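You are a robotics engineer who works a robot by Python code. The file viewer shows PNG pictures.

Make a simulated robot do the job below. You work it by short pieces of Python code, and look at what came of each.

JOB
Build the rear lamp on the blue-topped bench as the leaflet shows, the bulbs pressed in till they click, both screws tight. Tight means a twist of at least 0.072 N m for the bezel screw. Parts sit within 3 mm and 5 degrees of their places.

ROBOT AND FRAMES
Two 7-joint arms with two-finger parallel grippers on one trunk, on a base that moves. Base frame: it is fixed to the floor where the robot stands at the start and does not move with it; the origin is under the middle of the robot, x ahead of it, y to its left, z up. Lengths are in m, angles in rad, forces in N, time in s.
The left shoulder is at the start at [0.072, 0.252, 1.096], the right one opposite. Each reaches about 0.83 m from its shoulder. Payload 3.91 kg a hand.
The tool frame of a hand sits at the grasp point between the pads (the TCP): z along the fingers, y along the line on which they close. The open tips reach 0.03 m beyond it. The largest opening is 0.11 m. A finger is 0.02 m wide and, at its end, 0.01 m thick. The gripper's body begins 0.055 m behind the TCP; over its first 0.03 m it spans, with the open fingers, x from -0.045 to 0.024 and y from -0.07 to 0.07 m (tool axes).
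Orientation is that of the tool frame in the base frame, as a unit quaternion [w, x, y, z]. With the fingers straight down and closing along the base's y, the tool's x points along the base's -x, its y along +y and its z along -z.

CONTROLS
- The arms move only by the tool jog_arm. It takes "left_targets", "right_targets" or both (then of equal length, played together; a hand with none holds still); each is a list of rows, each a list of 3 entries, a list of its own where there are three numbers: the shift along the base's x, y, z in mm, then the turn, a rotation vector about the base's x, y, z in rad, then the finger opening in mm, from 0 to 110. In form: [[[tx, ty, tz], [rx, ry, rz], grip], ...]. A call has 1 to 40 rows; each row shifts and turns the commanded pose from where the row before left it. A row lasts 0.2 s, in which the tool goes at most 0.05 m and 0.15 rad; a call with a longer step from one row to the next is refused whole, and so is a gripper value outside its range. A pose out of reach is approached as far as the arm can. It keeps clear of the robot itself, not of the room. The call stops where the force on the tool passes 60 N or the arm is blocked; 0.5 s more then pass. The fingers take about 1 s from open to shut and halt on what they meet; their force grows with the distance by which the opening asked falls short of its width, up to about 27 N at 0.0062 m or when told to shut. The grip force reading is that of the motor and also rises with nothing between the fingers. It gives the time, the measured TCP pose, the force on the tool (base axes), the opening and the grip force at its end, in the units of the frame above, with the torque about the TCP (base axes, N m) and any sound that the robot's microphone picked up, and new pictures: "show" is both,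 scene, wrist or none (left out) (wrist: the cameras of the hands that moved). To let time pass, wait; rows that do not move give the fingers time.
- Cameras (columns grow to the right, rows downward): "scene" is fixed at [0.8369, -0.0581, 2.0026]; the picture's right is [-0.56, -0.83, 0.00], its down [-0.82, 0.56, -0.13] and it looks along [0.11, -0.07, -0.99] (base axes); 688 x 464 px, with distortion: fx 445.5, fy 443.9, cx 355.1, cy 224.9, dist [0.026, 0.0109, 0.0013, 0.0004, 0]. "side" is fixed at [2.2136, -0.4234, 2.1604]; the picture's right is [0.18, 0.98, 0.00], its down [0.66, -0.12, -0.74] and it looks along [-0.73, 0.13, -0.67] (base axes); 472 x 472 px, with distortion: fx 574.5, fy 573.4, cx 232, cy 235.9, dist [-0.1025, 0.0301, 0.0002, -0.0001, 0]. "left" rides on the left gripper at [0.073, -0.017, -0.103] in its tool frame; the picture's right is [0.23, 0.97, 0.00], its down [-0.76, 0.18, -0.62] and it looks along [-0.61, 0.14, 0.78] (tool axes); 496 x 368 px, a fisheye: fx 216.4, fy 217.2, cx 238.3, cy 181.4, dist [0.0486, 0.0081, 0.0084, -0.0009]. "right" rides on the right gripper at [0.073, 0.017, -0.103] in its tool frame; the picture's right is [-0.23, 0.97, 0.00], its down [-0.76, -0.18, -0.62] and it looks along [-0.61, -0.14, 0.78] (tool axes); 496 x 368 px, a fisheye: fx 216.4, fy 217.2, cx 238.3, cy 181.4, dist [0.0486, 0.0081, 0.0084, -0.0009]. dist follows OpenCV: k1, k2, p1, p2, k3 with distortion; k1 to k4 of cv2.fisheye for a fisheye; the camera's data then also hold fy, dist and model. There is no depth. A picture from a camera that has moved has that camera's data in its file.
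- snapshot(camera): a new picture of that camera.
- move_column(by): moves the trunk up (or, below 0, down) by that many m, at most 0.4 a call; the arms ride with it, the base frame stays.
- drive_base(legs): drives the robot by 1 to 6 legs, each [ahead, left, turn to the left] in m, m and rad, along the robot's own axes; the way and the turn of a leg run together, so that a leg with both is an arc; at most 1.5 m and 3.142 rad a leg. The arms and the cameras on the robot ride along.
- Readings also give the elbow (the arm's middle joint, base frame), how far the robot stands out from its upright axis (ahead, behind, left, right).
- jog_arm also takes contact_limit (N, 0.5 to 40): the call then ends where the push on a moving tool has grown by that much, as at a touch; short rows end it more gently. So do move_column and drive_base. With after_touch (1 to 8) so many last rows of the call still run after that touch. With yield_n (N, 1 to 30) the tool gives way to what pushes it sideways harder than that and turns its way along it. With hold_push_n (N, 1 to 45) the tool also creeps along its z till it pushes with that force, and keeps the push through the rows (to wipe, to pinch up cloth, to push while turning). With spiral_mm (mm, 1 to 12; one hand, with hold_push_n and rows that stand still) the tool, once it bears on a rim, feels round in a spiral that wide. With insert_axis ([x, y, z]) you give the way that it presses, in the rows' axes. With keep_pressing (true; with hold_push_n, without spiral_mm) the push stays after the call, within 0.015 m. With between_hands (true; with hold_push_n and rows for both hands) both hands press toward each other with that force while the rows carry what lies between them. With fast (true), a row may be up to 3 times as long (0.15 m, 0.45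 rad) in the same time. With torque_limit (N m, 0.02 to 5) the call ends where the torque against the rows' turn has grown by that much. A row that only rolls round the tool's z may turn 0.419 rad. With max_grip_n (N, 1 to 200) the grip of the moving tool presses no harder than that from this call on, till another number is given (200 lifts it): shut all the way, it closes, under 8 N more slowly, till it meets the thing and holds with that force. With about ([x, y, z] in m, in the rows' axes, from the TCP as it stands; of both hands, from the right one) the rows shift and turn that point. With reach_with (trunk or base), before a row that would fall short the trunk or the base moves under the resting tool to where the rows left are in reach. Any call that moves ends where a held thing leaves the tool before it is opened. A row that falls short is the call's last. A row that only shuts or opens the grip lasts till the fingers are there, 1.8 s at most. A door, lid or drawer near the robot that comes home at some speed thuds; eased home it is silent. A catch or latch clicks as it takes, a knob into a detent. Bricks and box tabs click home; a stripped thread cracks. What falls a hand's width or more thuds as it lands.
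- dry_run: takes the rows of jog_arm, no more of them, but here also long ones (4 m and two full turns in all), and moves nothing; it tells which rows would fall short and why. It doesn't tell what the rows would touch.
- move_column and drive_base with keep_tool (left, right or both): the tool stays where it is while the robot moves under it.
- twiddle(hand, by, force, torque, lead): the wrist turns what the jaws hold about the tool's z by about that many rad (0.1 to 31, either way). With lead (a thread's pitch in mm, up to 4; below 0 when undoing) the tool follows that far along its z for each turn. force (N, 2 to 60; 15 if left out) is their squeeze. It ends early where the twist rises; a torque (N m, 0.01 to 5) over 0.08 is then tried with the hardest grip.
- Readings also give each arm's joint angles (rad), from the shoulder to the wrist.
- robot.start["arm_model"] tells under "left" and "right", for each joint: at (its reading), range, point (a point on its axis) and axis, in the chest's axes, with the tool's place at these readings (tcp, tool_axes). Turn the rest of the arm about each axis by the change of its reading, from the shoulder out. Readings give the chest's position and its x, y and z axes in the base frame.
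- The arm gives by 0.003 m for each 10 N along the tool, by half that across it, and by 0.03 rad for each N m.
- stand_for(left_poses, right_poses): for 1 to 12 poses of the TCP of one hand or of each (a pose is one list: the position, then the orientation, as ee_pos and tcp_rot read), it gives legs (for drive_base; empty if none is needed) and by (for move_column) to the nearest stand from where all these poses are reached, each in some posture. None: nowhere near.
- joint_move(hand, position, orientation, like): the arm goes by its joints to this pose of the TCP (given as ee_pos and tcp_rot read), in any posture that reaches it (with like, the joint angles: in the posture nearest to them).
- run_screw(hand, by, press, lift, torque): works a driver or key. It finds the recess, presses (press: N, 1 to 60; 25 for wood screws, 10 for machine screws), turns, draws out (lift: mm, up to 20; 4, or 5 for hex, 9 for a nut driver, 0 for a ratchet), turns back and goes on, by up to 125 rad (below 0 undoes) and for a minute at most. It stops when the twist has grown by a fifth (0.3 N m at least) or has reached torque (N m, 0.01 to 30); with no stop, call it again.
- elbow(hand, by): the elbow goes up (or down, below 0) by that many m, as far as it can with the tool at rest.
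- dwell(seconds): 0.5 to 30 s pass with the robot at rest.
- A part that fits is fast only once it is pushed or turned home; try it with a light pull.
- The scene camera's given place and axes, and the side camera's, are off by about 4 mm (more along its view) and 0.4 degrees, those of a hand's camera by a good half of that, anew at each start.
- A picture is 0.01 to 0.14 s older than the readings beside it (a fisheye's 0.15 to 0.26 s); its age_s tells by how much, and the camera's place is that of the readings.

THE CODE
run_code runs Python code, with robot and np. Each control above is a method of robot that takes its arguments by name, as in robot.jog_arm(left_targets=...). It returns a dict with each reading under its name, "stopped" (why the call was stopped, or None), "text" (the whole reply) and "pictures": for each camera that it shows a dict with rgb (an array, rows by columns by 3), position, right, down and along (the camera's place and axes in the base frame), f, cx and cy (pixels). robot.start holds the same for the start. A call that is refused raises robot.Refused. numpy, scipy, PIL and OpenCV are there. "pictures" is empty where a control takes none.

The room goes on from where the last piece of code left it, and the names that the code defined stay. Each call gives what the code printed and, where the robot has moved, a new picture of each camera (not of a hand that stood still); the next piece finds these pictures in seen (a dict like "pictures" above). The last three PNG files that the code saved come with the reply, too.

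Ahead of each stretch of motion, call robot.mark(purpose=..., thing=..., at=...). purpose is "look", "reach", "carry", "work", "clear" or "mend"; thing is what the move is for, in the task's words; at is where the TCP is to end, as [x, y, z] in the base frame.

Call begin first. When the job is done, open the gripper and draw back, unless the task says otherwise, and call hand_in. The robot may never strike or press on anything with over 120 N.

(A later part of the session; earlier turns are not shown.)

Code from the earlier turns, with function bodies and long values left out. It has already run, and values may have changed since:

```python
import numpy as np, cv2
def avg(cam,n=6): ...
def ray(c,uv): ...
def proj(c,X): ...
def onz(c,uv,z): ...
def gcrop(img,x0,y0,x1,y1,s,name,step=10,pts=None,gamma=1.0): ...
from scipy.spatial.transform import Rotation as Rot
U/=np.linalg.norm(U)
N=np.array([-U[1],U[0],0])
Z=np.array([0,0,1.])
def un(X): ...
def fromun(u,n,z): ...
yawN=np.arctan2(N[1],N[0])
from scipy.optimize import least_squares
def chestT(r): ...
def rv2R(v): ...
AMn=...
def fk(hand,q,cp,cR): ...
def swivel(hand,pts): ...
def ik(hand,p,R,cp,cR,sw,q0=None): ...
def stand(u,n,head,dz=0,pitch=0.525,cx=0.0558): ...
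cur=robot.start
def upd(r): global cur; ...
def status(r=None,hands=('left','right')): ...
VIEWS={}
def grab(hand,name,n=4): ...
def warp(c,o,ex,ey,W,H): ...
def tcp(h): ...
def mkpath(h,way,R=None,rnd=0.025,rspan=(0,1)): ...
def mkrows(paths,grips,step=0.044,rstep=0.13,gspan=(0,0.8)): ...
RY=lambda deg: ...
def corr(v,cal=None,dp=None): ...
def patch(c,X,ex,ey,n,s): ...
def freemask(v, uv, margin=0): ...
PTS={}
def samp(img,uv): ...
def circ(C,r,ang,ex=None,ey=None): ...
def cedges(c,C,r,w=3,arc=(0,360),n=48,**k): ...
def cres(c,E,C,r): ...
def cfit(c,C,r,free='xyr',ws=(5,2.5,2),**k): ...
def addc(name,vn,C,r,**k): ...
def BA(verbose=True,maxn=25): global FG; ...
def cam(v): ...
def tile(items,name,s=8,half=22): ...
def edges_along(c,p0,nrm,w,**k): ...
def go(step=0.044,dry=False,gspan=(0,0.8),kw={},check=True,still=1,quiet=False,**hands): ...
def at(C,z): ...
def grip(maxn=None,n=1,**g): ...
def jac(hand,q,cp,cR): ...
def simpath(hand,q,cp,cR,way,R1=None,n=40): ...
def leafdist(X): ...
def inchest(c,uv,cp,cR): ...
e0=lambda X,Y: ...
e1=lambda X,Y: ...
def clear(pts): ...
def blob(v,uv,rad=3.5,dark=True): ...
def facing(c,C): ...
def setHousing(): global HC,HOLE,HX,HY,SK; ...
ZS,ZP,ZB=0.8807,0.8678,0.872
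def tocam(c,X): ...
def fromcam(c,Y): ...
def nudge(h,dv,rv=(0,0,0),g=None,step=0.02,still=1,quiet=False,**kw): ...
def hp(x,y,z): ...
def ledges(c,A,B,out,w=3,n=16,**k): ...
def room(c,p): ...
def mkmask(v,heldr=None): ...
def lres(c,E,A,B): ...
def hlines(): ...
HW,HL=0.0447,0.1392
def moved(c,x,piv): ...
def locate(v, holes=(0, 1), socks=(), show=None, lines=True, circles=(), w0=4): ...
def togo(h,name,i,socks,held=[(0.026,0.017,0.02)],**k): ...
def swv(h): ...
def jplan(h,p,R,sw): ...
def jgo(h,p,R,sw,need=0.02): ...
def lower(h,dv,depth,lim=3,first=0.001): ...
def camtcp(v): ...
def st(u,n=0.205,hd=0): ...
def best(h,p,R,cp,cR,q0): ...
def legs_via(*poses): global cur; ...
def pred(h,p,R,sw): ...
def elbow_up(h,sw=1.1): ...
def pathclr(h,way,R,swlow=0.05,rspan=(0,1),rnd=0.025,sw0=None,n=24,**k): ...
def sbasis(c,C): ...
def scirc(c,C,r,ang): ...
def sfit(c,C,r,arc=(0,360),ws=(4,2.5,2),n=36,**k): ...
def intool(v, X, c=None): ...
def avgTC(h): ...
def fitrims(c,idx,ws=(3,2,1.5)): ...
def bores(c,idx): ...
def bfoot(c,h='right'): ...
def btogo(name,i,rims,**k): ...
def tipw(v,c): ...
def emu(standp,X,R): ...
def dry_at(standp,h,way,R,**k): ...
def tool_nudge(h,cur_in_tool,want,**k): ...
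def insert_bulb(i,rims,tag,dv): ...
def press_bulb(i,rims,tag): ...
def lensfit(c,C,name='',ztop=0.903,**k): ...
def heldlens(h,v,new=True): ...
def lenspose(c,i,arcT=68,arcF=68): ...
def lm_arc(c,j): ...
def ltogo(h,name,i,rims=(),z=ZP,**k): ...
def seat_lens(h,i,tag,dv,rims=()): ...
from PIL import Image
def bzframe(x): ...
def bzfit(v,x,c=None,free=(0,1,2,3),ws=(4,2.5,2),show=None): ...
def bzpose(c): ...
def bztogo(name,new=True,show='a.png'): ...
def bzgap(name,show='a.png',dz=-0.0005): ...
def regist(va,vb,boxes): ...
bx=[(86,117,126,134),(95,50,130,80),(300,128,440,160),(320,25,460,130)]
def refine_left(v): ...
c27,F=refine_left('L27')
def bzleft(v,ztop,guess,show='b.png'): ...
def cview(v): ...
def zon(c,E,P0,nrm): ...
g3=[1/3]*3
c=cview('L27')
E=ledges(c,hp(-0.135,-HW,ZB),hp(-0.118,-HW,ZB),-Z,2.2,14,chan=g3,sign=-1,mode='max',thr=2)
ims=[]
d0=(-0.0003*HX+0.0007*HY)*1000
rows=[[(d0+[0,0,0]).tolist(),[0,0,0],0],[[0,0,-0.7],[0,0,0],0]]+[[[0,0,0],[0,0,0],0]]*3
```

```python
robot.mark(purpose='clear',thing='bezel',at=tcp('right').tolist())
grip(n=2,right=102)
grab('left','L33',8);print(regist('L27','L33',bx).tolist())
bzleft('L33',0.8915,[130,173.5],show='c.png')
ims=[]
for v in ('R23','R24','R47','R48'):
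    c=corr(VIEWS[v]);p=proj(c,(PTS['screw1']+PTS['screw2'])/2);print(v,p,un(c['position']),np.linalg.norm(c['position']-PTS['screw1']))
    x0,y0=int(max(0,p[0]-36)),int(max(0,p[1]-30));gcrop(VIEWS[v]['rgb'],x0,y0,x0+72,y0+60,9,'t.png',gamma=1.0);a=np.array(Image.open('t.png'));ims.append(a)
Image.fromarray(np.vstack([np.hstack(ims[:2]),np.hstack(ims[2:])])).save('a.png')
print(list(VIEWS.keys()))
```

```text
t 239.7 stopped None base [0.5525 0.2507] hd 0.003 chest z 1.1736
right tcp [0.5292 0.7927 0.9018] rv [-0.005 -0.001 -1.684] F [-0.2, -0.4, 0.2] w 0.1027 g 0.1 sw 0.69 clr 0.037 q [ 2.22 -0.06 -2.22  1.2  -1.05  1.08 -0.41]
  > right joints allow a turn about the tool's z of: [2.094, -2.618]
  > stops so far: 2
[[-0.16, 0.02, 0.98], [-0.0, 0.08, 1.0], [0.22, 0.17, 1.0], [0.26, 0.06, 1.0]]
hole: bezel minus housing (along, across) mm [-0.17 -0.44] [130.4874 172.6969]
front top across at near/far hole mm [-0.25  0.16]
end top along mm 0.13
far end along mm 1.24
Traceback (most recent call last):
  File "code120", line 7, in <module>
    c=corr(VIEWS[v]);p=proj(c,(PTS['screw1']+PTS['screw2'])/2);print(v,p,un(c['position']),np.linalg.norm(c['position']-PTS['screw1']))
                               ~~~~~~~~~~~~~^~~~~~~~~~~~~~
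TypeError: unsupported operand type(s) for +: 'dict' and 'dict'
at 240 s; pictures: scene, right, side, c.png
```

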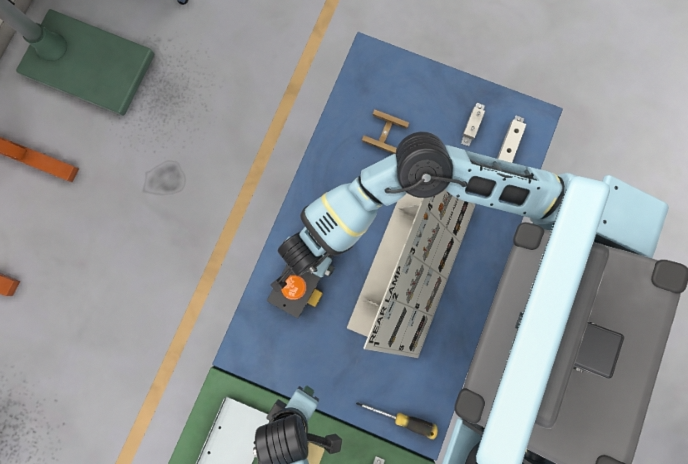

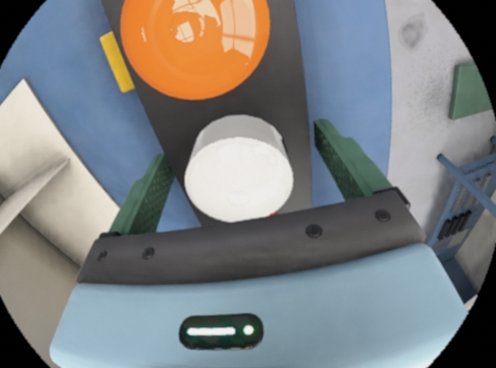

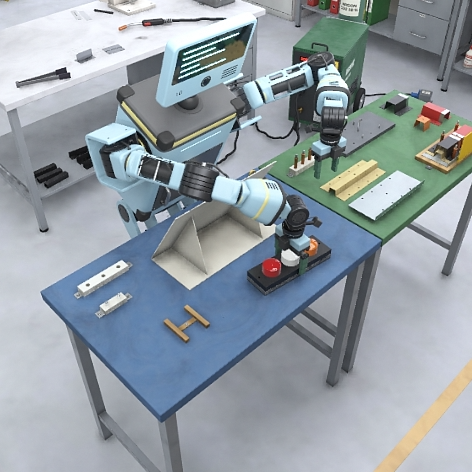

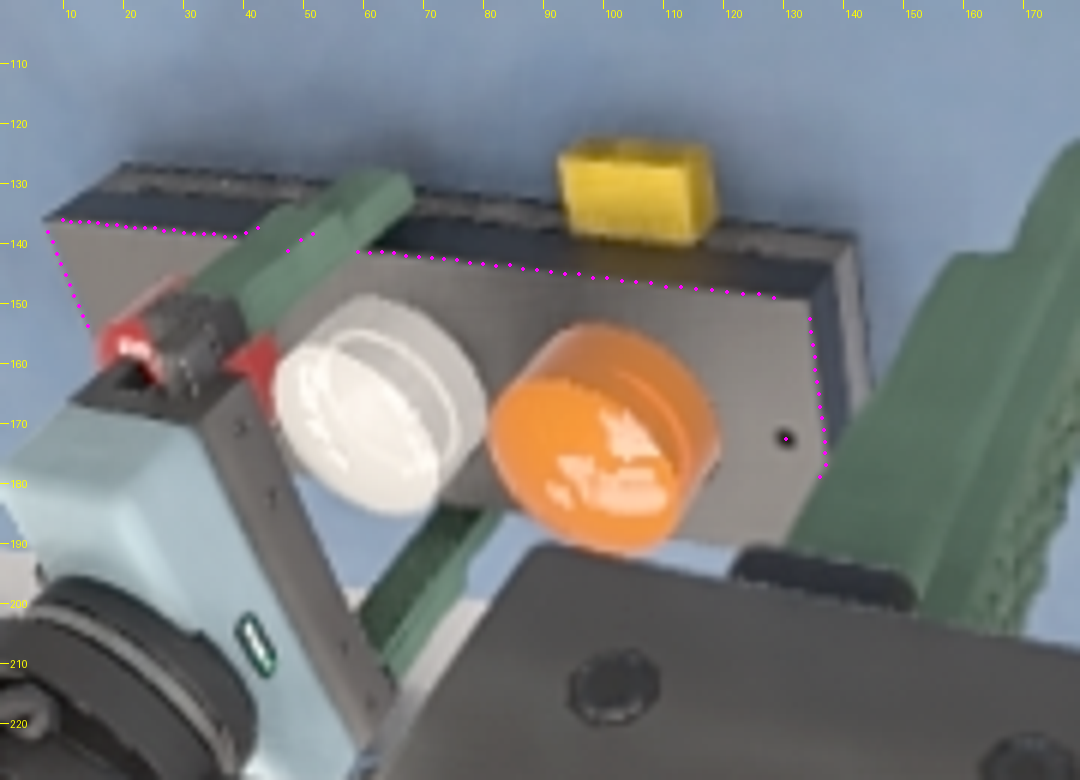

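```python
print(PTS['screw1'])
SC=[fromun(1.0494,0.5315,0.884),fromun(1.0058,0.5321,0.884)]
ims=[]
for v in ('R23','R24','R47','R48'):
    c=corr(VIEWS[v]);p=proj(c,(SC[0]+SC[1])/2);print(v,p,un(c['position']),np.linalg.norm(c['position']-SC[0]))
    x0,y0=int(max(0,p[0]-36)),int(max(0,p[1]-30));gcrop(VIEWS[v]['rgb'],x0,y0,x0+72,y0+60,9,'t.png',gamma=1.0);a=np.array(Image.open('t.png'));ims.append(a)
Image.fromarray(np.vstack([np.hstack(ims[:2]),np.hstack(ims[2:])])).save('a.png')
print(list(VIEWS.keys()))
import os;print([f for f in os.listdir('.') if f.endswith('png')])
```

```text
{'X': array([ 1.0245, -0.5781,  0.8841]), 'obs': {'S0': array([478., 113.]), 'D0': array([106.1667, 301.8333])}, 'sig': 0.5, 'sd': array([0.0014, 0.0014, 0.0027])}
R23 [339.651 165.471] [0.9843 0.3816 1.0571] 0.23803546373574488
R24 [354.054  188.2237] [0.9847 0.3811 1.0209] 0.21340369976565776
R47 [88.6709 87.4103] [0.9002 0.5535 1.0481] 0.22282070824339092
R48 [ 56.1304 104.8383] [0.8981 0.5537 1.0079] 0.19679119167383283
['L1', 'R1', 'L2', 'R2', 'L3', 'R3', 'S0', 'D0', 'S1', 'L4', 'R4', 'L5', 'R5', 'L6', 'R6', 'D1', 'R7', 'L7', 'L8', 'L9', 'L10', 'L11', 'L12', 'R8', 'R9', 'R10', 'R11', 'R12', 'R13', 'R14', 'R15', 'L13', 'R16', 'R17', 'R18', 'R19', 'R20', 'R21', 'R22', 'R23', 'R24', 'R25', 'R26', 'D2', 'R27', 'R28', 'R29', 'R30', 'R31', 'R32', 'R33', 'R34', 'R35', 'R36', 'R370', 'R37in', 'R38', 'R39', 'R40', 'R41', 'R42', 'R43', 'R440', 'R44in', 'R45', 'R46', 'L14', 'R47', 'L15', 'L16', 'R48', 'L17', 'L18a', 'L18c', 'L18d', 'L19', 'L20', 'L21', 'R49', 'R50', 'R51a', 'R51c', 'R51d', 'L22', 'L23', 'R52', 'L24', 'L25', 'L26a', 'L26c', 'L26d', 'L26e', 'R53', 'R54', 'R55', 'L27', 'R56', 'L28', 'R57', 'R58', 'L29', 'R59', 'L30', 'R60', 'L31', 'R61', 'L32', 'L33']
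['t.png', 'a.png', 'c.png', 'b.png']
at 240 s; pictures: t.png, a.png
```

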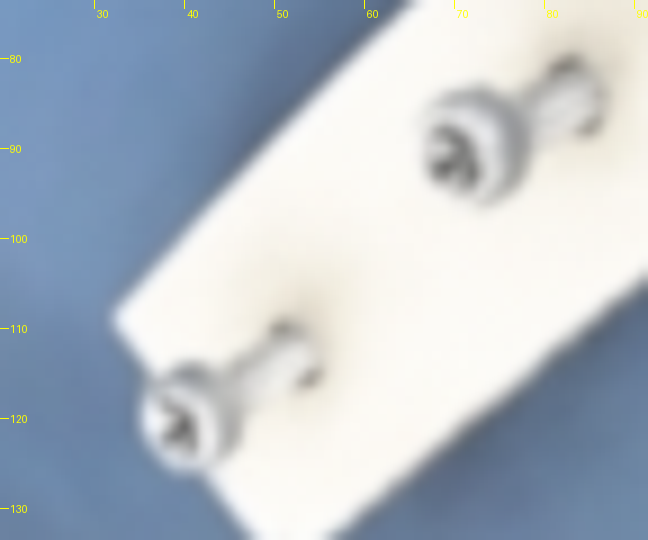

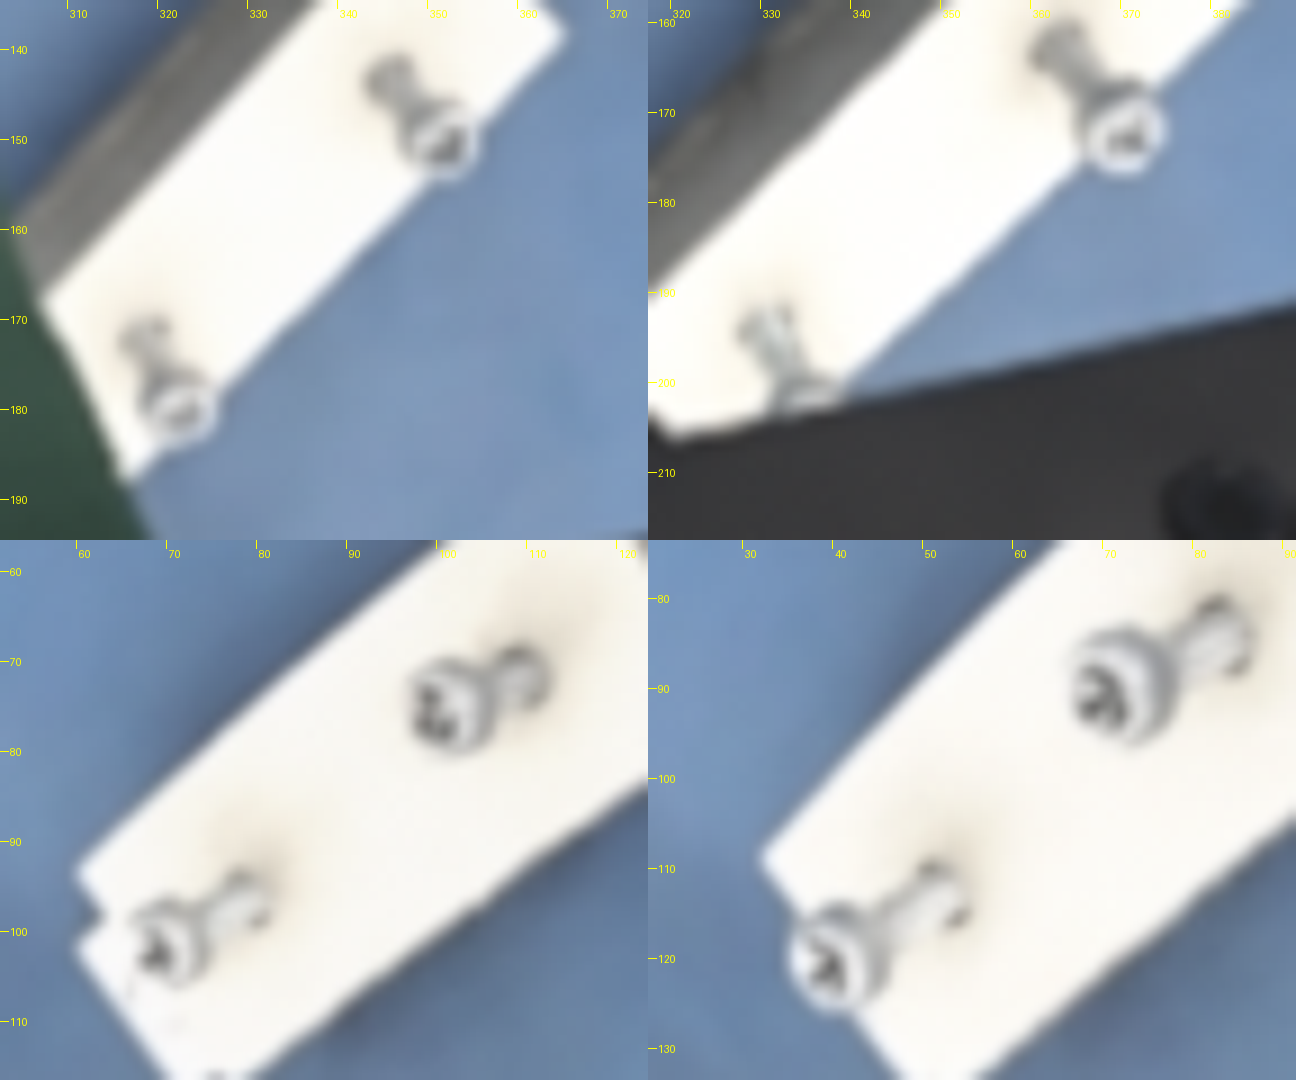

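```python
def tri2(obs):
    cs=[(corr(VIEWS[v]),np.array(p,float)) for v,p in obs.items()]
    X0=onz(cs[0][0],cs[0][1],0.88);s=least_squares(lambda X:np.concatenate([proj(c,X)-p for c,p in cs]),X0);print(un(s.x),np.round(s.fun,1));return s.x
H1=tri2(dict(R23=(351.8,150.5),R24=(370.5,172.5),R47=(68.7,101.7),R48=(39,120.8)))
B1=tri2(dict(R23=(346,143),R24=(363.3,163),R47=(78.5,96.5),R48=(52,113)))
H2=tri2(dict(R23=(322.5,180.3),R47=(100,75.6),R48=(70,91)))
B2=tri2(dict(R23=(318.5,172.5),R24=(330.5,194),R47=(109,71.8),R48=(83,84.3)))
# leaflet, rectified from the views that show it largest
P0=fromun(0.404,0.601,1.12);ey=(fromun(0.404,0.447,0.857)-P0);Lh=np.linalg.norm(ey);ey/=Lh
ims=[]
for v in('R1','L1','R2','L2'):
    im=warp(corr(VIEWS[v]),P0,U*0.0007,ey*0.0007,603,int(Lh/0.0007));ims.append(im)
Image.fromarray(np.vstack([np.hstack(ims[:2]),np.hstack(ims[2:])])).save('a.png')
```

```text
[1.0195 0.5308 0.9017] [ -0.4  19.1  -2.1  22.5  13.1 -14.1   5.1 -13.1]
[1.0201 0.5305 0.8877] [ -0.7  18.7  -2.4  21.7  12.5 -13.8   5.3 -13.1]
[1.039  0.5293 0.8584] [  0.6 -21.6  -5.4   8.1  -2.9   6.7]
[1.0411 0.5321 0.8474] [  2.  -16.4   0.6 -19.5  -8.4  12.4  -7.7  13.1]
at 240 s; pictures: a.png
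```

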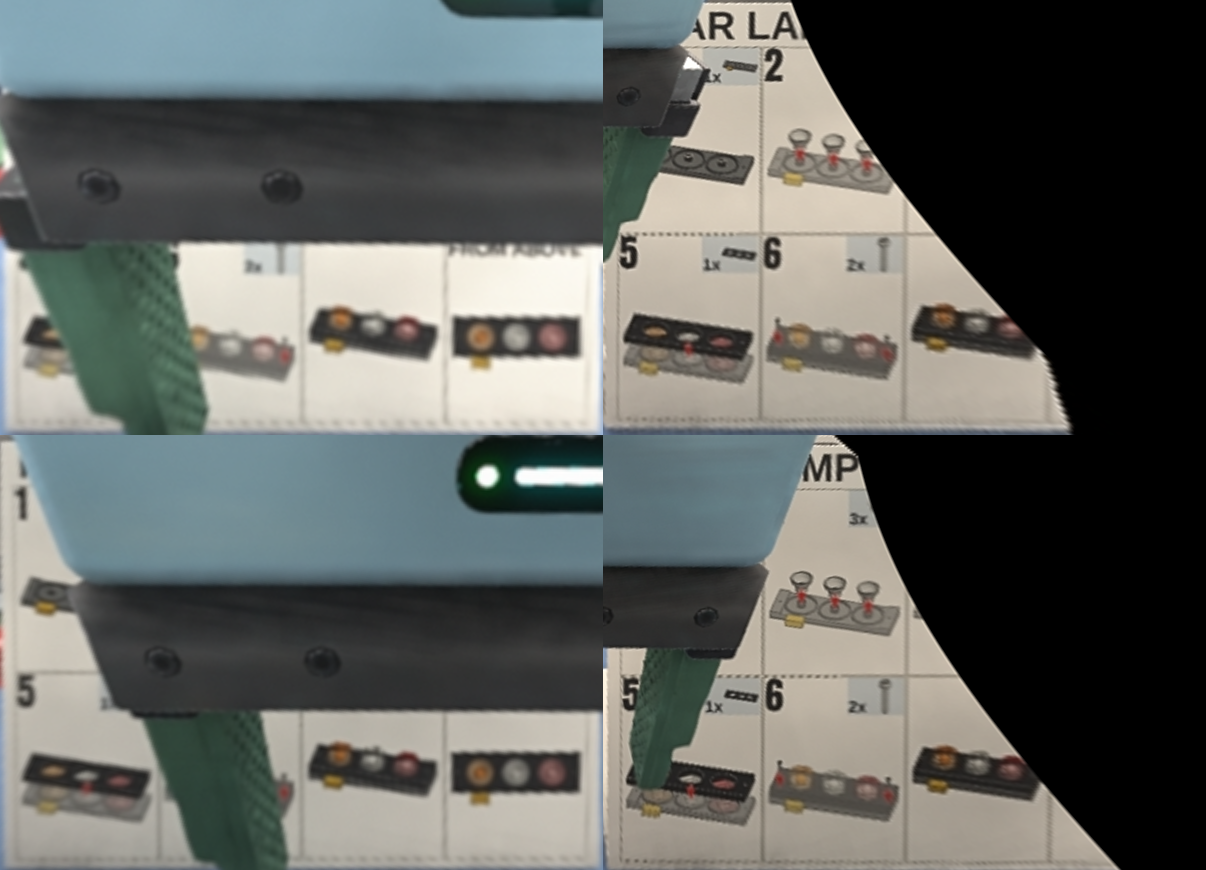

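```python
H2=tri2(dict(R23=(351.8,150.5),R24=(370.5,172.5),R47=(100,75.6),R48=(70,91)))
B2=tri2(dict(R23=(346,143),R24=(363.3,163),R47=(109,71.8),R48=(83,84.3)))
H1=tri2(dict(R23=(322.5,180.3),R47=(68.7,101.7),R48=(39,120.8)))
B1=tri2(dict(R23=(318.5,172.5),R24=(330.5,194),R47=(78.5,96.5),R48=(52,113)))
print(cur['text'])
```

```text
[1.0083 0.5308 0.8851] [ 0.7  1.6 -1.1  1.4  2.3 -0.9 -0.7 -1. ]
[1.0082 0.5307 0.8702] [ 0.7  1.7 -1.1  1.1  2.3 -1.2 -0.8 -0.7]
[1.0532 0.5305 0.8846] [-0.2  1.7  1.6 -0.5 -0.7 -0.5]
[1.0525 0.5309 0.8697] [ 0.5  0.9 -0.8  1.1  2.  -0.8 -0.8 -0.6]
time: 239.7
left_ee_pos: [0.6964, 0.1819, 1.0497]
left_tcp_rot: [0.001, -0.206, 0.979, -0.001]
left_wrist_force: [-0.4, 0.0, 0.3]
left_mean force: [0.15, -0.03, 0.22]
left_torque: [0.01, 0.01, -0.02]
left_gripper_width: 0.0664
left_grip_force: 0.2
left_joint angles: [2.611, 1.077, -2.094, 2.039, 1.841, -1.48, 0.696]
left_elbow: [0.392, 0.2396, 1.2608]
right_ee_pos: [0.9531, -0.0003, 0.9018]
right_tcp_rot: [-0.002, 0.521, 0.854, -0.001]
right_wrist_force: [-0.2, -0.4, 0.2]
right_mean force: [-0.24, 0.01, 0.42]
right_torque: [0.0, 0.02, 0.02]
right_gripper_width: 0.1027
right_grip_force: 0.1
right_joint angles: [2.222, -0.063, -2.218, 1.197, -1.054, 1.077, -0.408]
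right_elbow: [0.9466, -0.2828, 1.2256]
right joints allow a turn about the tool's z of: [2.094, -2.618]
trunk travel left (down, up): [-0.425, 0.089]
robot x, y, heading: [0.5151, -0.3205, 0.591]
stands out: [0.61, 0.28, 0.609, 0.315]
chest position: [0.5448, -0.2986, 1.1736]
chest axes: [[0.7594, 0.5087, -0.4056], [-0.5566, 0.8308, 0.0], [0.337, 0.2258, 0.914]]
stops so far: 2
at 240 s; pictures: none, as the robot has not moved
```

```python
D0=fromun(0.228,0.44,0.87)
good=[]
for v,V in VIEWS.items():
    if V.get('hand') not in('left','right'): continue
    c=corr(V);ps=proj(c,np.array([fromun(0.245,0.549,0.865),D0,fromun(0.217,0.335,0.872)]))
    ins=[bool(4<p[0]<491 and 4<p[1]<200 and np.hypot(p[0]-238,p[1]-181)<250) for p in ps]
    if sum(ins)>=2 and V['hand']=='left': print(v,ins,un(c['position']).round(3),ps.round(0).tolist());good.append(v)
ims=[]
for v in ['L1','L2','L6','L13']:
    im=warp(corr(VIEWS[v]),fromun(0.17,0.58,0.872),U*0.0004,-N*0.0004,300,700);ims.append(im)
grabS=avg('scene',12);VIEWS['S2']=dict(grabS,hand='scene')
print(VIEWS['S0'].keys(),VIEWS['S0']['hand'])
ims.append(warp(corr(VIEWS['S2']),fromun(0.17,0.58,0.872),U*0.0004,-N*0.0004,300,700))
Image.fromarray(np.hstack(ims)).save('a.png')
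```

```text
L1 [True, True, True] [0.323 0.404 1.184] [[267.0, 136.0], [299.0, 74.0], [331.0, 6.0]]
L2 [True, True, True] [0.374 0.366 1.138] [[292.0, 175.0], [331.0, 118.0], [369.0, 47.0]]
L6 [True, True, True] [0.311 0.398 1.102] [[218.0, 166.0], [280.0, 108.0], [349.0, 40.0]]
L13 [True, True, False] [0.235 0.413 1.1  ] [[188.0, 139.0], [235.0, 59.0], [292.0, -34.0]]
dict_keys(['position', 'right', 'down', 'along', 'f', 'cx', 'cy', 'fy', 'dist', 'model', 'age_s', 'rgb', 'hand']) scene
at 240 s; pictures: a.png
```

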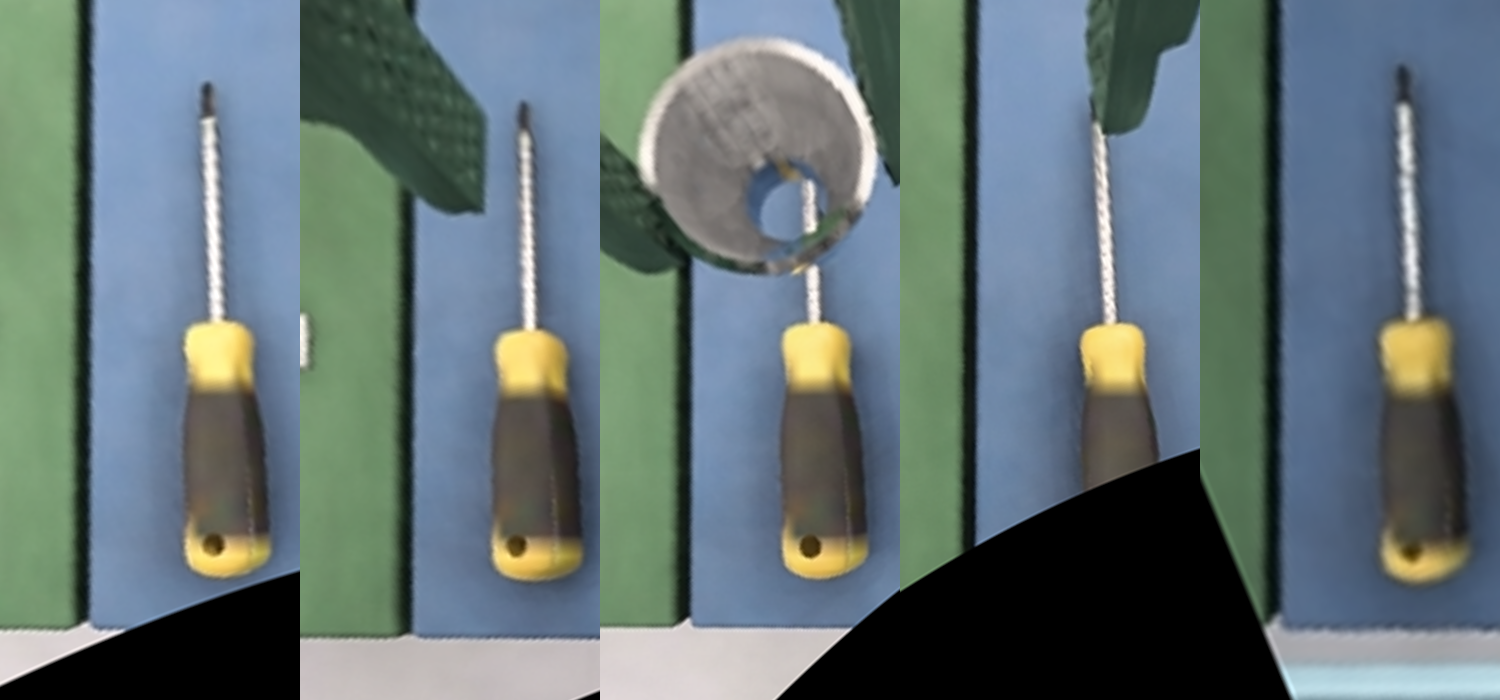

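```python
def wp(v,x,y): return proj(corr(VIEWS[v]),fromun(0.17+0.0004*x,0.58-0.0004*y,0.872))
DT=tri2({v:wp(v,*p) for v,p in dict(L1=(207,83),L2=(224,101),S2=(202,65)).items()})
DJ=tri2({v:wp(v,*p) for v,p in dict(L1=(216,321),L2=(229,331),L6=(215,322),L13=(210,323),S2=(213,318)).items()})
DE=tri2({v:wp(v,*p) for v,p in dict(L1=(228,577),L2=(237,580),L6=(225,578),S2=(225,585)).items()})
print(np.linalg.norm(DT-DE),np.linalg.norm(DT-DJ))
ims=[]
for v in ['L1','L2','L6']:
    im=warp(corr(VIEWS[v]),fromun(0.225,0.46,0.868),U*0.00015,-N*0.00015,450,950);ims.append((255*(im/255.)**0.6).astype(np.uint8))
Image.fromarray(np.hstack(ims)).save('a.png')
```

```text
[0.2489 0.5539 0.8522] [ 0.  -1.1  0.9  0.9 -0.3 -1.4]
[0.2545 0.4527 0.8608] [-0.2 -0.5  1.1  1.5 -0.3 -1.3  0.4  0.2 -0.5 -1.1]
[0.2579 0.3461 0.8585] [ 0.6 -0.3  1.2 -0.3 -0.8 -0.4 -1.4 -1. ]
0.20804623100653788 0.10172861993063817
at 240 s; pictures: a.png
```

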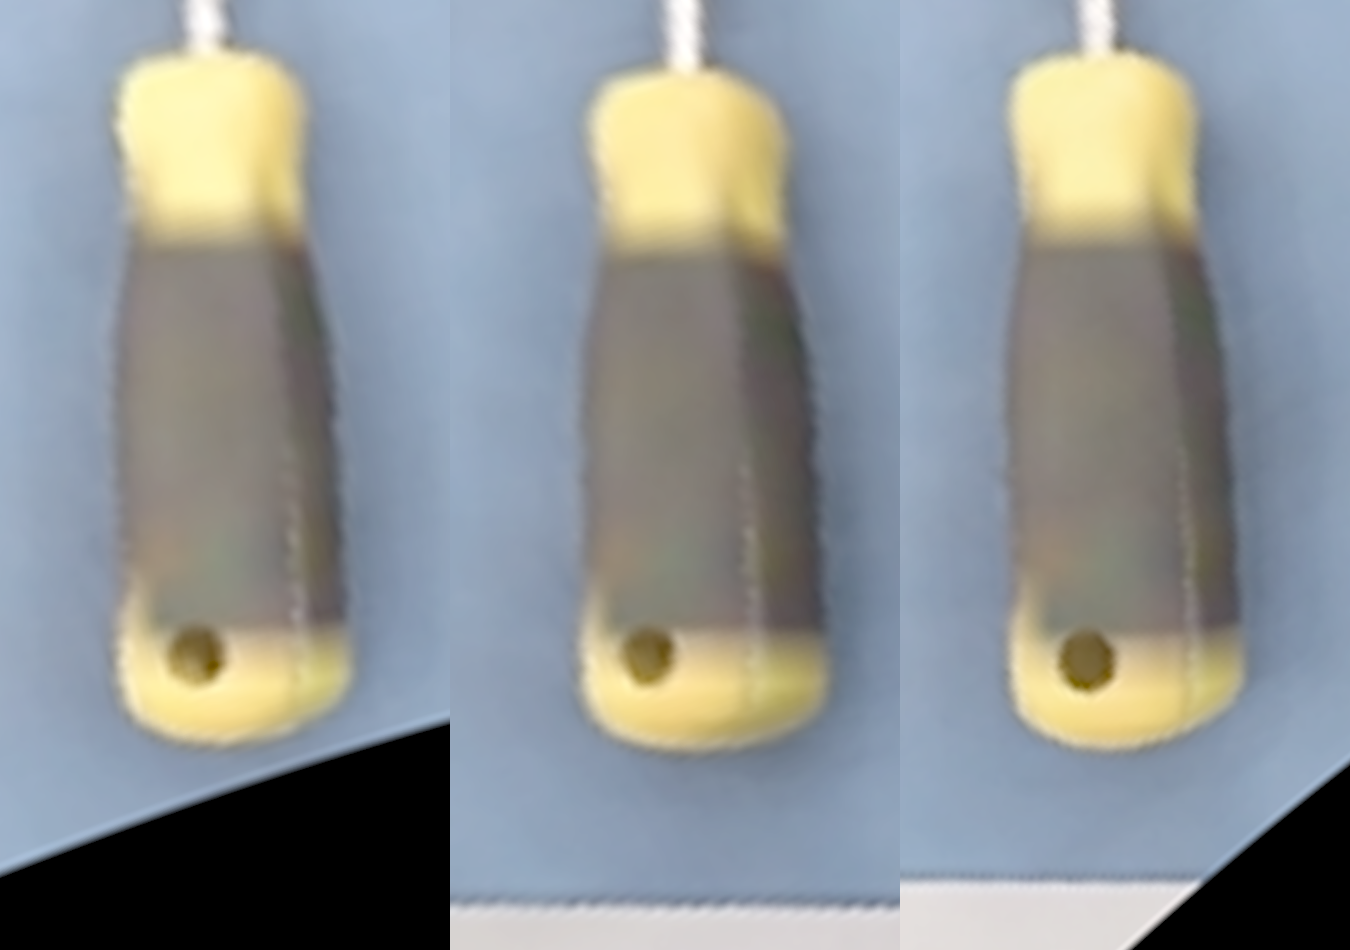

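```python
def RD(yaw=2.4,pitch=3.0):
    z=rv2R(Z*np.radians(yaw))@N;z=z*np.cos(np.radians(pitch))-Z*np.sin(np.radians(pitch));y=np.cross(z,Z);y/=np.linalg.norm(y);x=np.cross(y,z);return np.c_[x,y,z]
Rg=RD();print(Rg, np.linalg.det(Rg))
G=fromun(0.258,0.372,0.871)
print(AMn['left']['rg'])
def ikall(h,p,R,cp,cR,n=14,seed=0):
    m=AMn[h];rng=np.random.default_rng(seed);out=[]
    for sw in(-0.6,-0.3,0,0.3,0.6,0.9,1.2):
        q,e=ik(h,p,R,cp,cR,sw,QL0)
        if e<0.001:
            pts=fk(h,q,cp,cR)[2];out.append((round(float(swivel(h,pts)),2),q,pts))
    return out
QL0=np.array(cur['left_joint angles'])
for sp in [(0.5525,0.2507,0.0),(0.51,0.23,0.22),(0.479,0.166,0.284),(0.53,0.22,0.35),(0.55,0.2,0.45),(0.52,0.17,0.4),(0.62,0.25,0)]:
    cp,cR=stand(sp[0],sp[1],yawN+sp[2],0.065,0.425,0.037)
    print(sp,'near',best('right',at(HOLE[0],0.926),RY(-96.7),cp,cR,cur['right_joint angles']),'far',best('right',at(HOLE[1],0.926),RY(-96.7),cp,cR,cur['right_joint angles']),'holder',best('right',at(H1,0.911),RY(-60),cp,cR,cur['right_joint angles']))
    for P in (G,G-0.07*Rg[:,2]):
        S=ikall('left',P,Rg,cp,cR)
        print('   ',[s[0] for s in S], (S[len(S)//2][1].round(2),un(S[len(S)//2][2][3]).round(2)) if S else '')
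```

```text
[[ 0.0423  0.5893  0.8068]
 [ 0.0308 -0.8079  0.5885]
 [ 0.9986  0.     -0.0523]] 1.0000000000000004
[[-1.1519  2.9671]
 [-0.4014  2.5656]
 [-2.5656  2.5656]
 [ 0.0349  2.5133]
 [-2.8623  2.8623]
 [-2.0071  2.0071]
 [-3.002   3.002 ]]
(0.5525, 0.2507, 0.0) near      x       far 0.058@0.86 holder 0.188@0.95
    [] 
    [] 
(0.51, 0.23, 0.22) near 0.053@0.92 far 0.055@0.61 holder 0.186@0.95
    [] 
    [] 
(0.479, 0.166, 0.284) near 0.039@0.85 far 0.028@0.56 holder 0.180@0.95
    [-0.6] (array([ 1.23,  0.71, -2.39,  2.41,  1.84,  1.88,  1.77]), array([-0.02,  0.26,  0.96]))
    [] 
(0.53, 0.22, 0.35) near 0.051@0.87 far 0.057@0.51 holder 0.171@0.95
    [1.2] (array([-0.27,  1.02, -0.79,  2.42,  1.4 ,  0.9 ,  1.92]), array([ 0.05, -0.01,  1.  ]))
    [] 
(0.55, 0.2, 0.45) near 0.047@0.83 far 0.050@0.44 holder 0.170@0.95
    [-0.6, -0.3, 0.0, 0.3, 0.6] (array([ 0.17,  1.11, -1.08,  2.41,  1.61,  0.91,  1.88]), array([ 0.05, -0.01,  0.99]))
    [0.95, 1.2] (array([-0.66,  0.87, -0.33,  2.43,  1.05,  0.59,  2.26]), array([ 0.16, -0.13,  1.03]))
(0.52, 0.17, 0.4) near 0.045@0.83 far 0.037@0.48 holder 0.184@0.95
    [-0.6, -0.3, -0.0, 0.28] (array([ 1.21,  0.92, -2.24,  2.4 ,  1.83,  1.53,  1.85]), array([-0.02,  0.16,  0.99]))
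    [] 
(0.62, 0.25, 0) near      x       far 0.058@0.95 holder 0.188@0.95
    [0.99, 1.2] (array([-1.13,  0.37,  0.17,  2.28, -2.58, -0.8 , -0.2 ]), array([ 0.24, -0.  ,  1.13]))
    []
at 240 s; pictures: none, as the robot has not moved
```

```python
cp,cR=chestT(cur);pts=fk('left',QL0,cp,cR)[2];print(np.round([un(p) for p in pts],3),np.linalg.norm(pts[5]-tcp('left')))
print('pitch now',np.arcsin(-cR[2,0]),'cx',(cp-fromun(0.5525,0.2507,0))@N,'z',cp[2])
def ikm(h,p,R,cp,cR,q0,mar=0.12):
    m=AMn[h]
    def f(q):
        a,b,pts,_=fk(h,q,cp,cR);return np.r_[a-p,0.2*Rot.from_matrix(b@R.T).as_rotvec()]
    r=least_squares(f,np.clip(q0,m['rg'][:,0]+mar+.01,m['rg'][:,1]-mar-.01),bounds=(m['rg'][:,0]+mar,m['rg'][:,1]-mar),xtol=1e-5,ftol=1e-6,max_nfev=40);return r.x,np.linalg.norm(r.fun)
Q0s=[np.array([0.17,1.11,-1.08,2.3,1.61,0.91,1.88]),np.array([1.2,0.9,-2.24,2.3,1.83,1.53,1.85]),np.array([-0.66,0.87,-0.33,2.3,1.05,0.59,2.26])]
ZS_=0.896+0.180
for dz,pit,cx in((0.068,0.418,0.037),(0.13,0.27,0.02)):
  for hd in(-0.15,0,0.15,0.3):
    for n in(0.17,0.21,0.25):
        row=''
        for u in(0.54,0.6,0.66,0.72,0.78):
            cp,cR=stand(u,n,yawN+hd,dz,pit,cx)
            e=min(ikm('left',G,Rg,cp,cR,q)[1] for q in Q0s)
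            sh=fk('left',QL0,cp,cR)[2][1];d=[np.linalg.norm(at(HOLE[j],ZS_+0.205)-sh) for j in(0,1)]
            row+=' | %4.0f %.2f %.2f'%(e*1e3,*d)
        print(dz,hd,n,row)
```

```text
[[0.369 0.305 1.165]
 [0.299 0.305 1.165]
 [0.211 0.344 1.193]
 [0.018 0.46  1.259]
 [0.075 0.546 1.258]
 [0.234 0.68  1.239]
 [0.234 0.68  1.184]] 0.1892197786990401
pitch now 0.41763515384120703 cx 0.036814806634572275 z 1.1736
0.068 -0.15 0.17  |    0 0.56 0.64 |    0 0.56 0.60 |    0 0.56 0.58 |    5 0.56 0.56 |    1 0.57 0.54
0.068 -0.15 0.21  |    0 0.53 0.60 |    0 0.52 0.57 |    0 0.52 0.54 |   24 0.52 0.52 |   18 0.53 0.50
0.068 -0.15 0.25  |    0 0.49 0.57 |    1 0.48 0.54 |    0 0.48 0.51 |   15 0.48 0.48 |   40 0.50 0.46
0.068 0 0.17  |    1 0.60 0.67 |    2 0.59 0.64 |    0 0.59 0.61 |    4 0.60 0.59 |    0 0.60 0.58
0.068 0 0.21  |    0 0.56 0.64 |    0 0.56 0.61 |    0 0.55 0.58 |    1 0.56 0.56 |    0 0.57 0.54
0.068 0 0.25  |    0 0.53 0.61 |    0 0.52 0.57 |    0 0.51 0.54 |    1 0.52 0.52 |    0 0.53 0.50
0.068 0.15 0.17  |    4 0.64 0.71 |    0 0.63 0.68 |    0 0.63 0.65 |    2 0.63 0.63 |    2 0.64 0.61
0.068 0.15 0.21  |    1 0.60 0.67 |    0 0.59 0.64 |    3 0.59 0.62 |    1 0.59 0.59 |    0 0.60 0.58
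0.068 0.15 0.25  |    0 0.56 0.64 |    0 0.55 0.61 |    0 0.55 0.58 |    0 0.55 0.56 |    0 0.56 0.54
0.068 0.3 0.17  |    3 0.68 0.74 |    0 0.67 0.71 |    2 0.67 0.69 |    0 0.67 0.67 |    0 0.68 0.65
0.068 0.3 0.21  |    4 0.64 0.71 |    0 0.63 0.68 |    1 0.63 0.65 |    0 0.63 0.63 |    1 0.64 0.61
0.068 0.3 0.25  |    1 0.60 0.67 |    0 0.59 0.64 |    1 0.59 0.61 |    0 0.59 0.59 |    0 0.60 0.57
0.13 -0.15 0.17  |    0 0.57 0.64 |    1 0.56 0.61 |    1 0.56 0.58 |    0 0.57 0.56 |    0 0.58 0.54
0.13 -0.15 0.21  |    0 0.53 0.61 |    2 0.52 0.58 |    0 0.52 0.55 |    0 0.53 0.52 |    0 0.54 0.51
0.13 -0.15 0.25  |    0 0.49 0.58 |    0 0.48 0.54 |    0 0.48 0.51 |    0 0.49 0.49 |    0 0.50 0.47
0.13 0 0.17  |    0 0.61 0.68 |    0 0.60 0.65 |    3 0.60 0.62 |    1 0.60 0.60 |    0 0.61 0.58
0.13 0 0.21  |    0 0.57 0.64 |    1 0.56 0.61 |    0 0.56 0.58 |    1 0.56 0.56 |    0 0.57 0.54
0.13 0 0.25  |    0 0.53 0.61 |    2 0.52 0.58 |    1 0.52 0.55 |    0 0.52 0.52 |    0 0.53 0.51
0.13 0.15 0.17  |    0 0.65 0.71 |    1 0.64 0.68 |    5 0.64 0.66 |    6 0.64 0.64 |    4 0.65 0.62
0.13 0.15 0.21  |    1 0.61 0.68 |    1 0.60 0.65 |    3 0.60 0.62 |    3 0.60 0.60 |    1 0.61 0.58
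0.13 0.15 0.25  |    1 0.57 0.64 |    0 0.56 0.61 |    3 0.56 0.58 |    0 0.56 0.56 |    0 0.57 0.54
0.13 0.3 0.17  |    1 0.68 0.74 |    0 0.68 0.71 |    0 0.67 0.69 |    0 0.68 0.67 |    0 0.69 0.66
0.13 0.3 0.21  |    1 0.64 0.71 |    0 0.64 0.68 |    0 0.63 0.65 |   11 0.64 0.63 |    0 0.65 0.62
0.13 0.3 0.25  |    0 0.61 0.67 |    0 0.60 0.64 |    7 0.59 0.62 |    4 0.60 0.60 |    0 0.61 0.58
at 240 s; pictures: none, as the robot has not moved
```

```python
def dryq(standp,h,way,R,**k):
    w=[emu(standp,p,R)[0] for p in way];R2=emu(standp,way[0],R)[1]
    rows=mkrows({h:mkpath(h,w,R2,k.get('rnd',0.04),k.get('rspan',(0,1)))},{h:None},0.044)
    return robot.dry_run(**rows)['text']
for sp in [(0.5525,0.2507,0.003),(0.58,0.23,0),(0.6,0.21,0),(0.62,0.25,0),(0.66,0.21,0),(0.66,0.25,0.15),(0.6,0.25,0.15),(0.51,0.23,0.22),(0.72,0.22,0.1),(0.72,0.25,0.25)]:
    way=[fromun(0.24,0.52,1.02),fromun(0.258,0.38,0.97),G]
    print(sp,dryq(sp,'left',way,Rg,rspan=(0,0.75))[:420]);print()
```

```text
(0.5525, 0.2507, 0.003) left hand would fall short: row 8, 9, 10, 11, 12, 13, 14, 15, 16, 17, 18, 19, 20, 21, 22, 23, 24, 25, 26, 27, 29 (row 8: joint 4 at its end (1 is at the shoulder); short by 0.007 m and 0.07 rad; another posture of the arm reaches the last pose; with reach_with the robot looks for a place from which the rows are in reach)

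(0.58, 0.23, 0) left hand would fall short: row 8, 9, 10, 11, 12, 13, 14, 15, 16, 17, 18, 19, 20, 21, 22, 23, 24, 25, 26, 27, 29 (row 8: joint 4 at its end (1 is at the shoulder); short by 0.005 m and 0.052 rad; another posture of the arm reaches the last pose; with reach_with the robot looks for a place from which the rows are in reach)

(0.6, 0.21, 0) left hand would fall short: row 9, 10, 11, 12, 13, 14, 15, 16, 17, 18, 19, 20, 21, 22, 23, 24, 25, 26, 28 (row 9: joint 4 at its end (1 is at the shoulder); short by 0.014 m and 0.122 rad; another posture of the arm reaches the last pose; with reach_with the robot looks for a place from which the rows are in reach)

(0.62, 0.25, 0) left hand would fall short: row 8, 9, 10, 11, 12, 13, 14, 15, 16, 17, 18, 19, 20, 21, 22, 23, 24, 25, 26, 27, 28 (row 8: joint 4 at its end (1 is at the shoulder); short by 0.007 m and 0.052 rad; another posture of the arm reaches the last pose; with reach_with the robot looks for a place from which the rows are in reach)

(0.66, 0.21, 0) left hand would fall short: row 9, 10, 11, 12, 13, 14, 15, 16, 17, 18, 19, 20, 21, 22, 23, 24, 25, 26, 27, 29 (row 9: joint 4 at its end (1 is at the shoulder); short by 0.008 m and 0.07 rad; another posture of the arm reaches the last pose; with reach_with the robot looks for a place from which the rows are in reach)

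(0.66, 0.25, 0.15) left hand would fall short: row 9, 10, 11, 12, 13, 14, 15, 16, 17, 18, 19, 20, 21, 22, 23, 24, 25, 26, 27, 29 (row 9: joint 4 at its end (1 is at the shoulder); short by 0.011 m and 0.122 rad; another posture of the arm reaches the last pose; with reach_with the robot looks for a place from which the rows are in reach)

(0.6, 0.25, 0.15) left hand would fall short: row 8, 9, 10, 11, 12, 13, 14, 15, 16, 17, 18, 19, 20, 21, 22, 23, 24, 25, 26, 28 (row 8: joint 4 at its end (1 is at the shoulder); short by 0.004 m and 0.035 rad; another posture of the arm reaches the last pose; with reach_with the robot looks for a place from which the rows are in reach)

(0.51, 0.23, 0.22) left hand would fall short: row 13, 14, 15, 16, 17, 18, 19, 20, 21, 22, 23, 24, 25, 26 (row 13: joint 4 at its end (1 is at the shoulder); short by 0.007 m and 0.07 rad; another posture of the arm reaches the last pose; with reach_with the robot looks for a place from which the rows are in reach)

(0.72, 0.22, 0.1) left hand would fall short: row 10, 11, 12, 13, 14, 15, 16, 17, 18, 19, 20, 21, 22, 23, 24, 25, 26, 27, 29 (row 10: joint 4 at its end (1 is at the shoulder); short by 0.007 m and 0.07 rad; another posture of the arm reaches the last pose; with reach_with the robot looks for a place from which the rows are in reach)

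(0.72, 0.25, 0.25) left hand would fall short: row 23, 24, 25, 27 (row 23: joint 2, 5 at its end (1 is at the shoulder); short by 0.006 m and 0.07 rad; another posture of the arm reaches the last pose; with reach_with the robot looks for a place from which the rows are in reach)
at 240 s; pictures: scene, side
```

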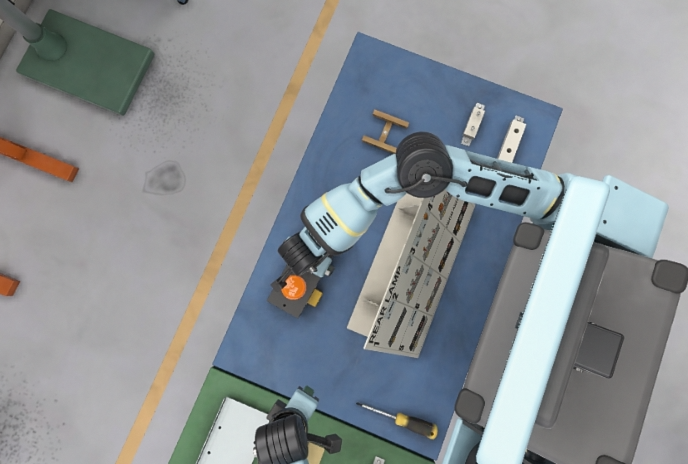

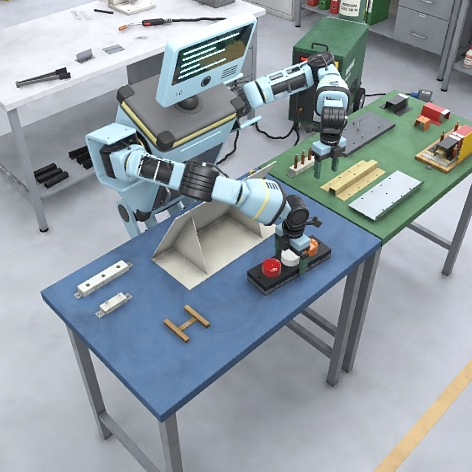

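```python
wayR=[at(tcp('right'),0.95),fromun(0.55,0.79,1.07),fromun(0.80,0.775,1.09),fromun(0.99,0.66,1.03),fromun(1.008,0.535,0.975),fromun(1.008,0.531,0.937)]
pathclr('right',wayR,RY(-90),rspan=(0.2,0.9),rnd=0.04)
robot.mark(purpose='reach',thing='bezel screw',at=wayR[-1].tolist())
go(right=dict(way=wayR,R=RY(-90),g=24,rspan=(0.2,0.9),rnd=0.04),gspan=(0.25,0.8),still=3)
grab('right','R62',8);grab('left','L34',8)
c=corr(VIEWS['R62']);gcrop(VIEWS['R62']['rgb'],185,75,305,195,8,'a.png',pts=proj(c,np.array([H1,H2,B1,B2])))
gcrop(VIEWS['L34']['rgb'],0,100,180,230,6,'b.png',gamma=0.7)
```

```text
arm clr 0.037 at [0.53 0.79 0.9 ] hand clr 0.058 ik err 0.000
t 244.6 stopped None base [0.5525 0.2507] hd 0.003 chest z 1.1713
right tcp [1.0067 0.5313 0.9376] rv [ 0.002 -0.001 -1.567] F [0.0, -0.4, -0.5] w 0.024 g 0.0 sw -0.09 clr 0.148 q [ 2.46  1.88 -2.08  2.34 -1.72  1.62 -1.08]
  > right joints allow a turn about the tool's z of: [4.014, -1.92]
  > stops so far: 2
at 245 s; pictures: scene, right, side, a.png, b.png
```

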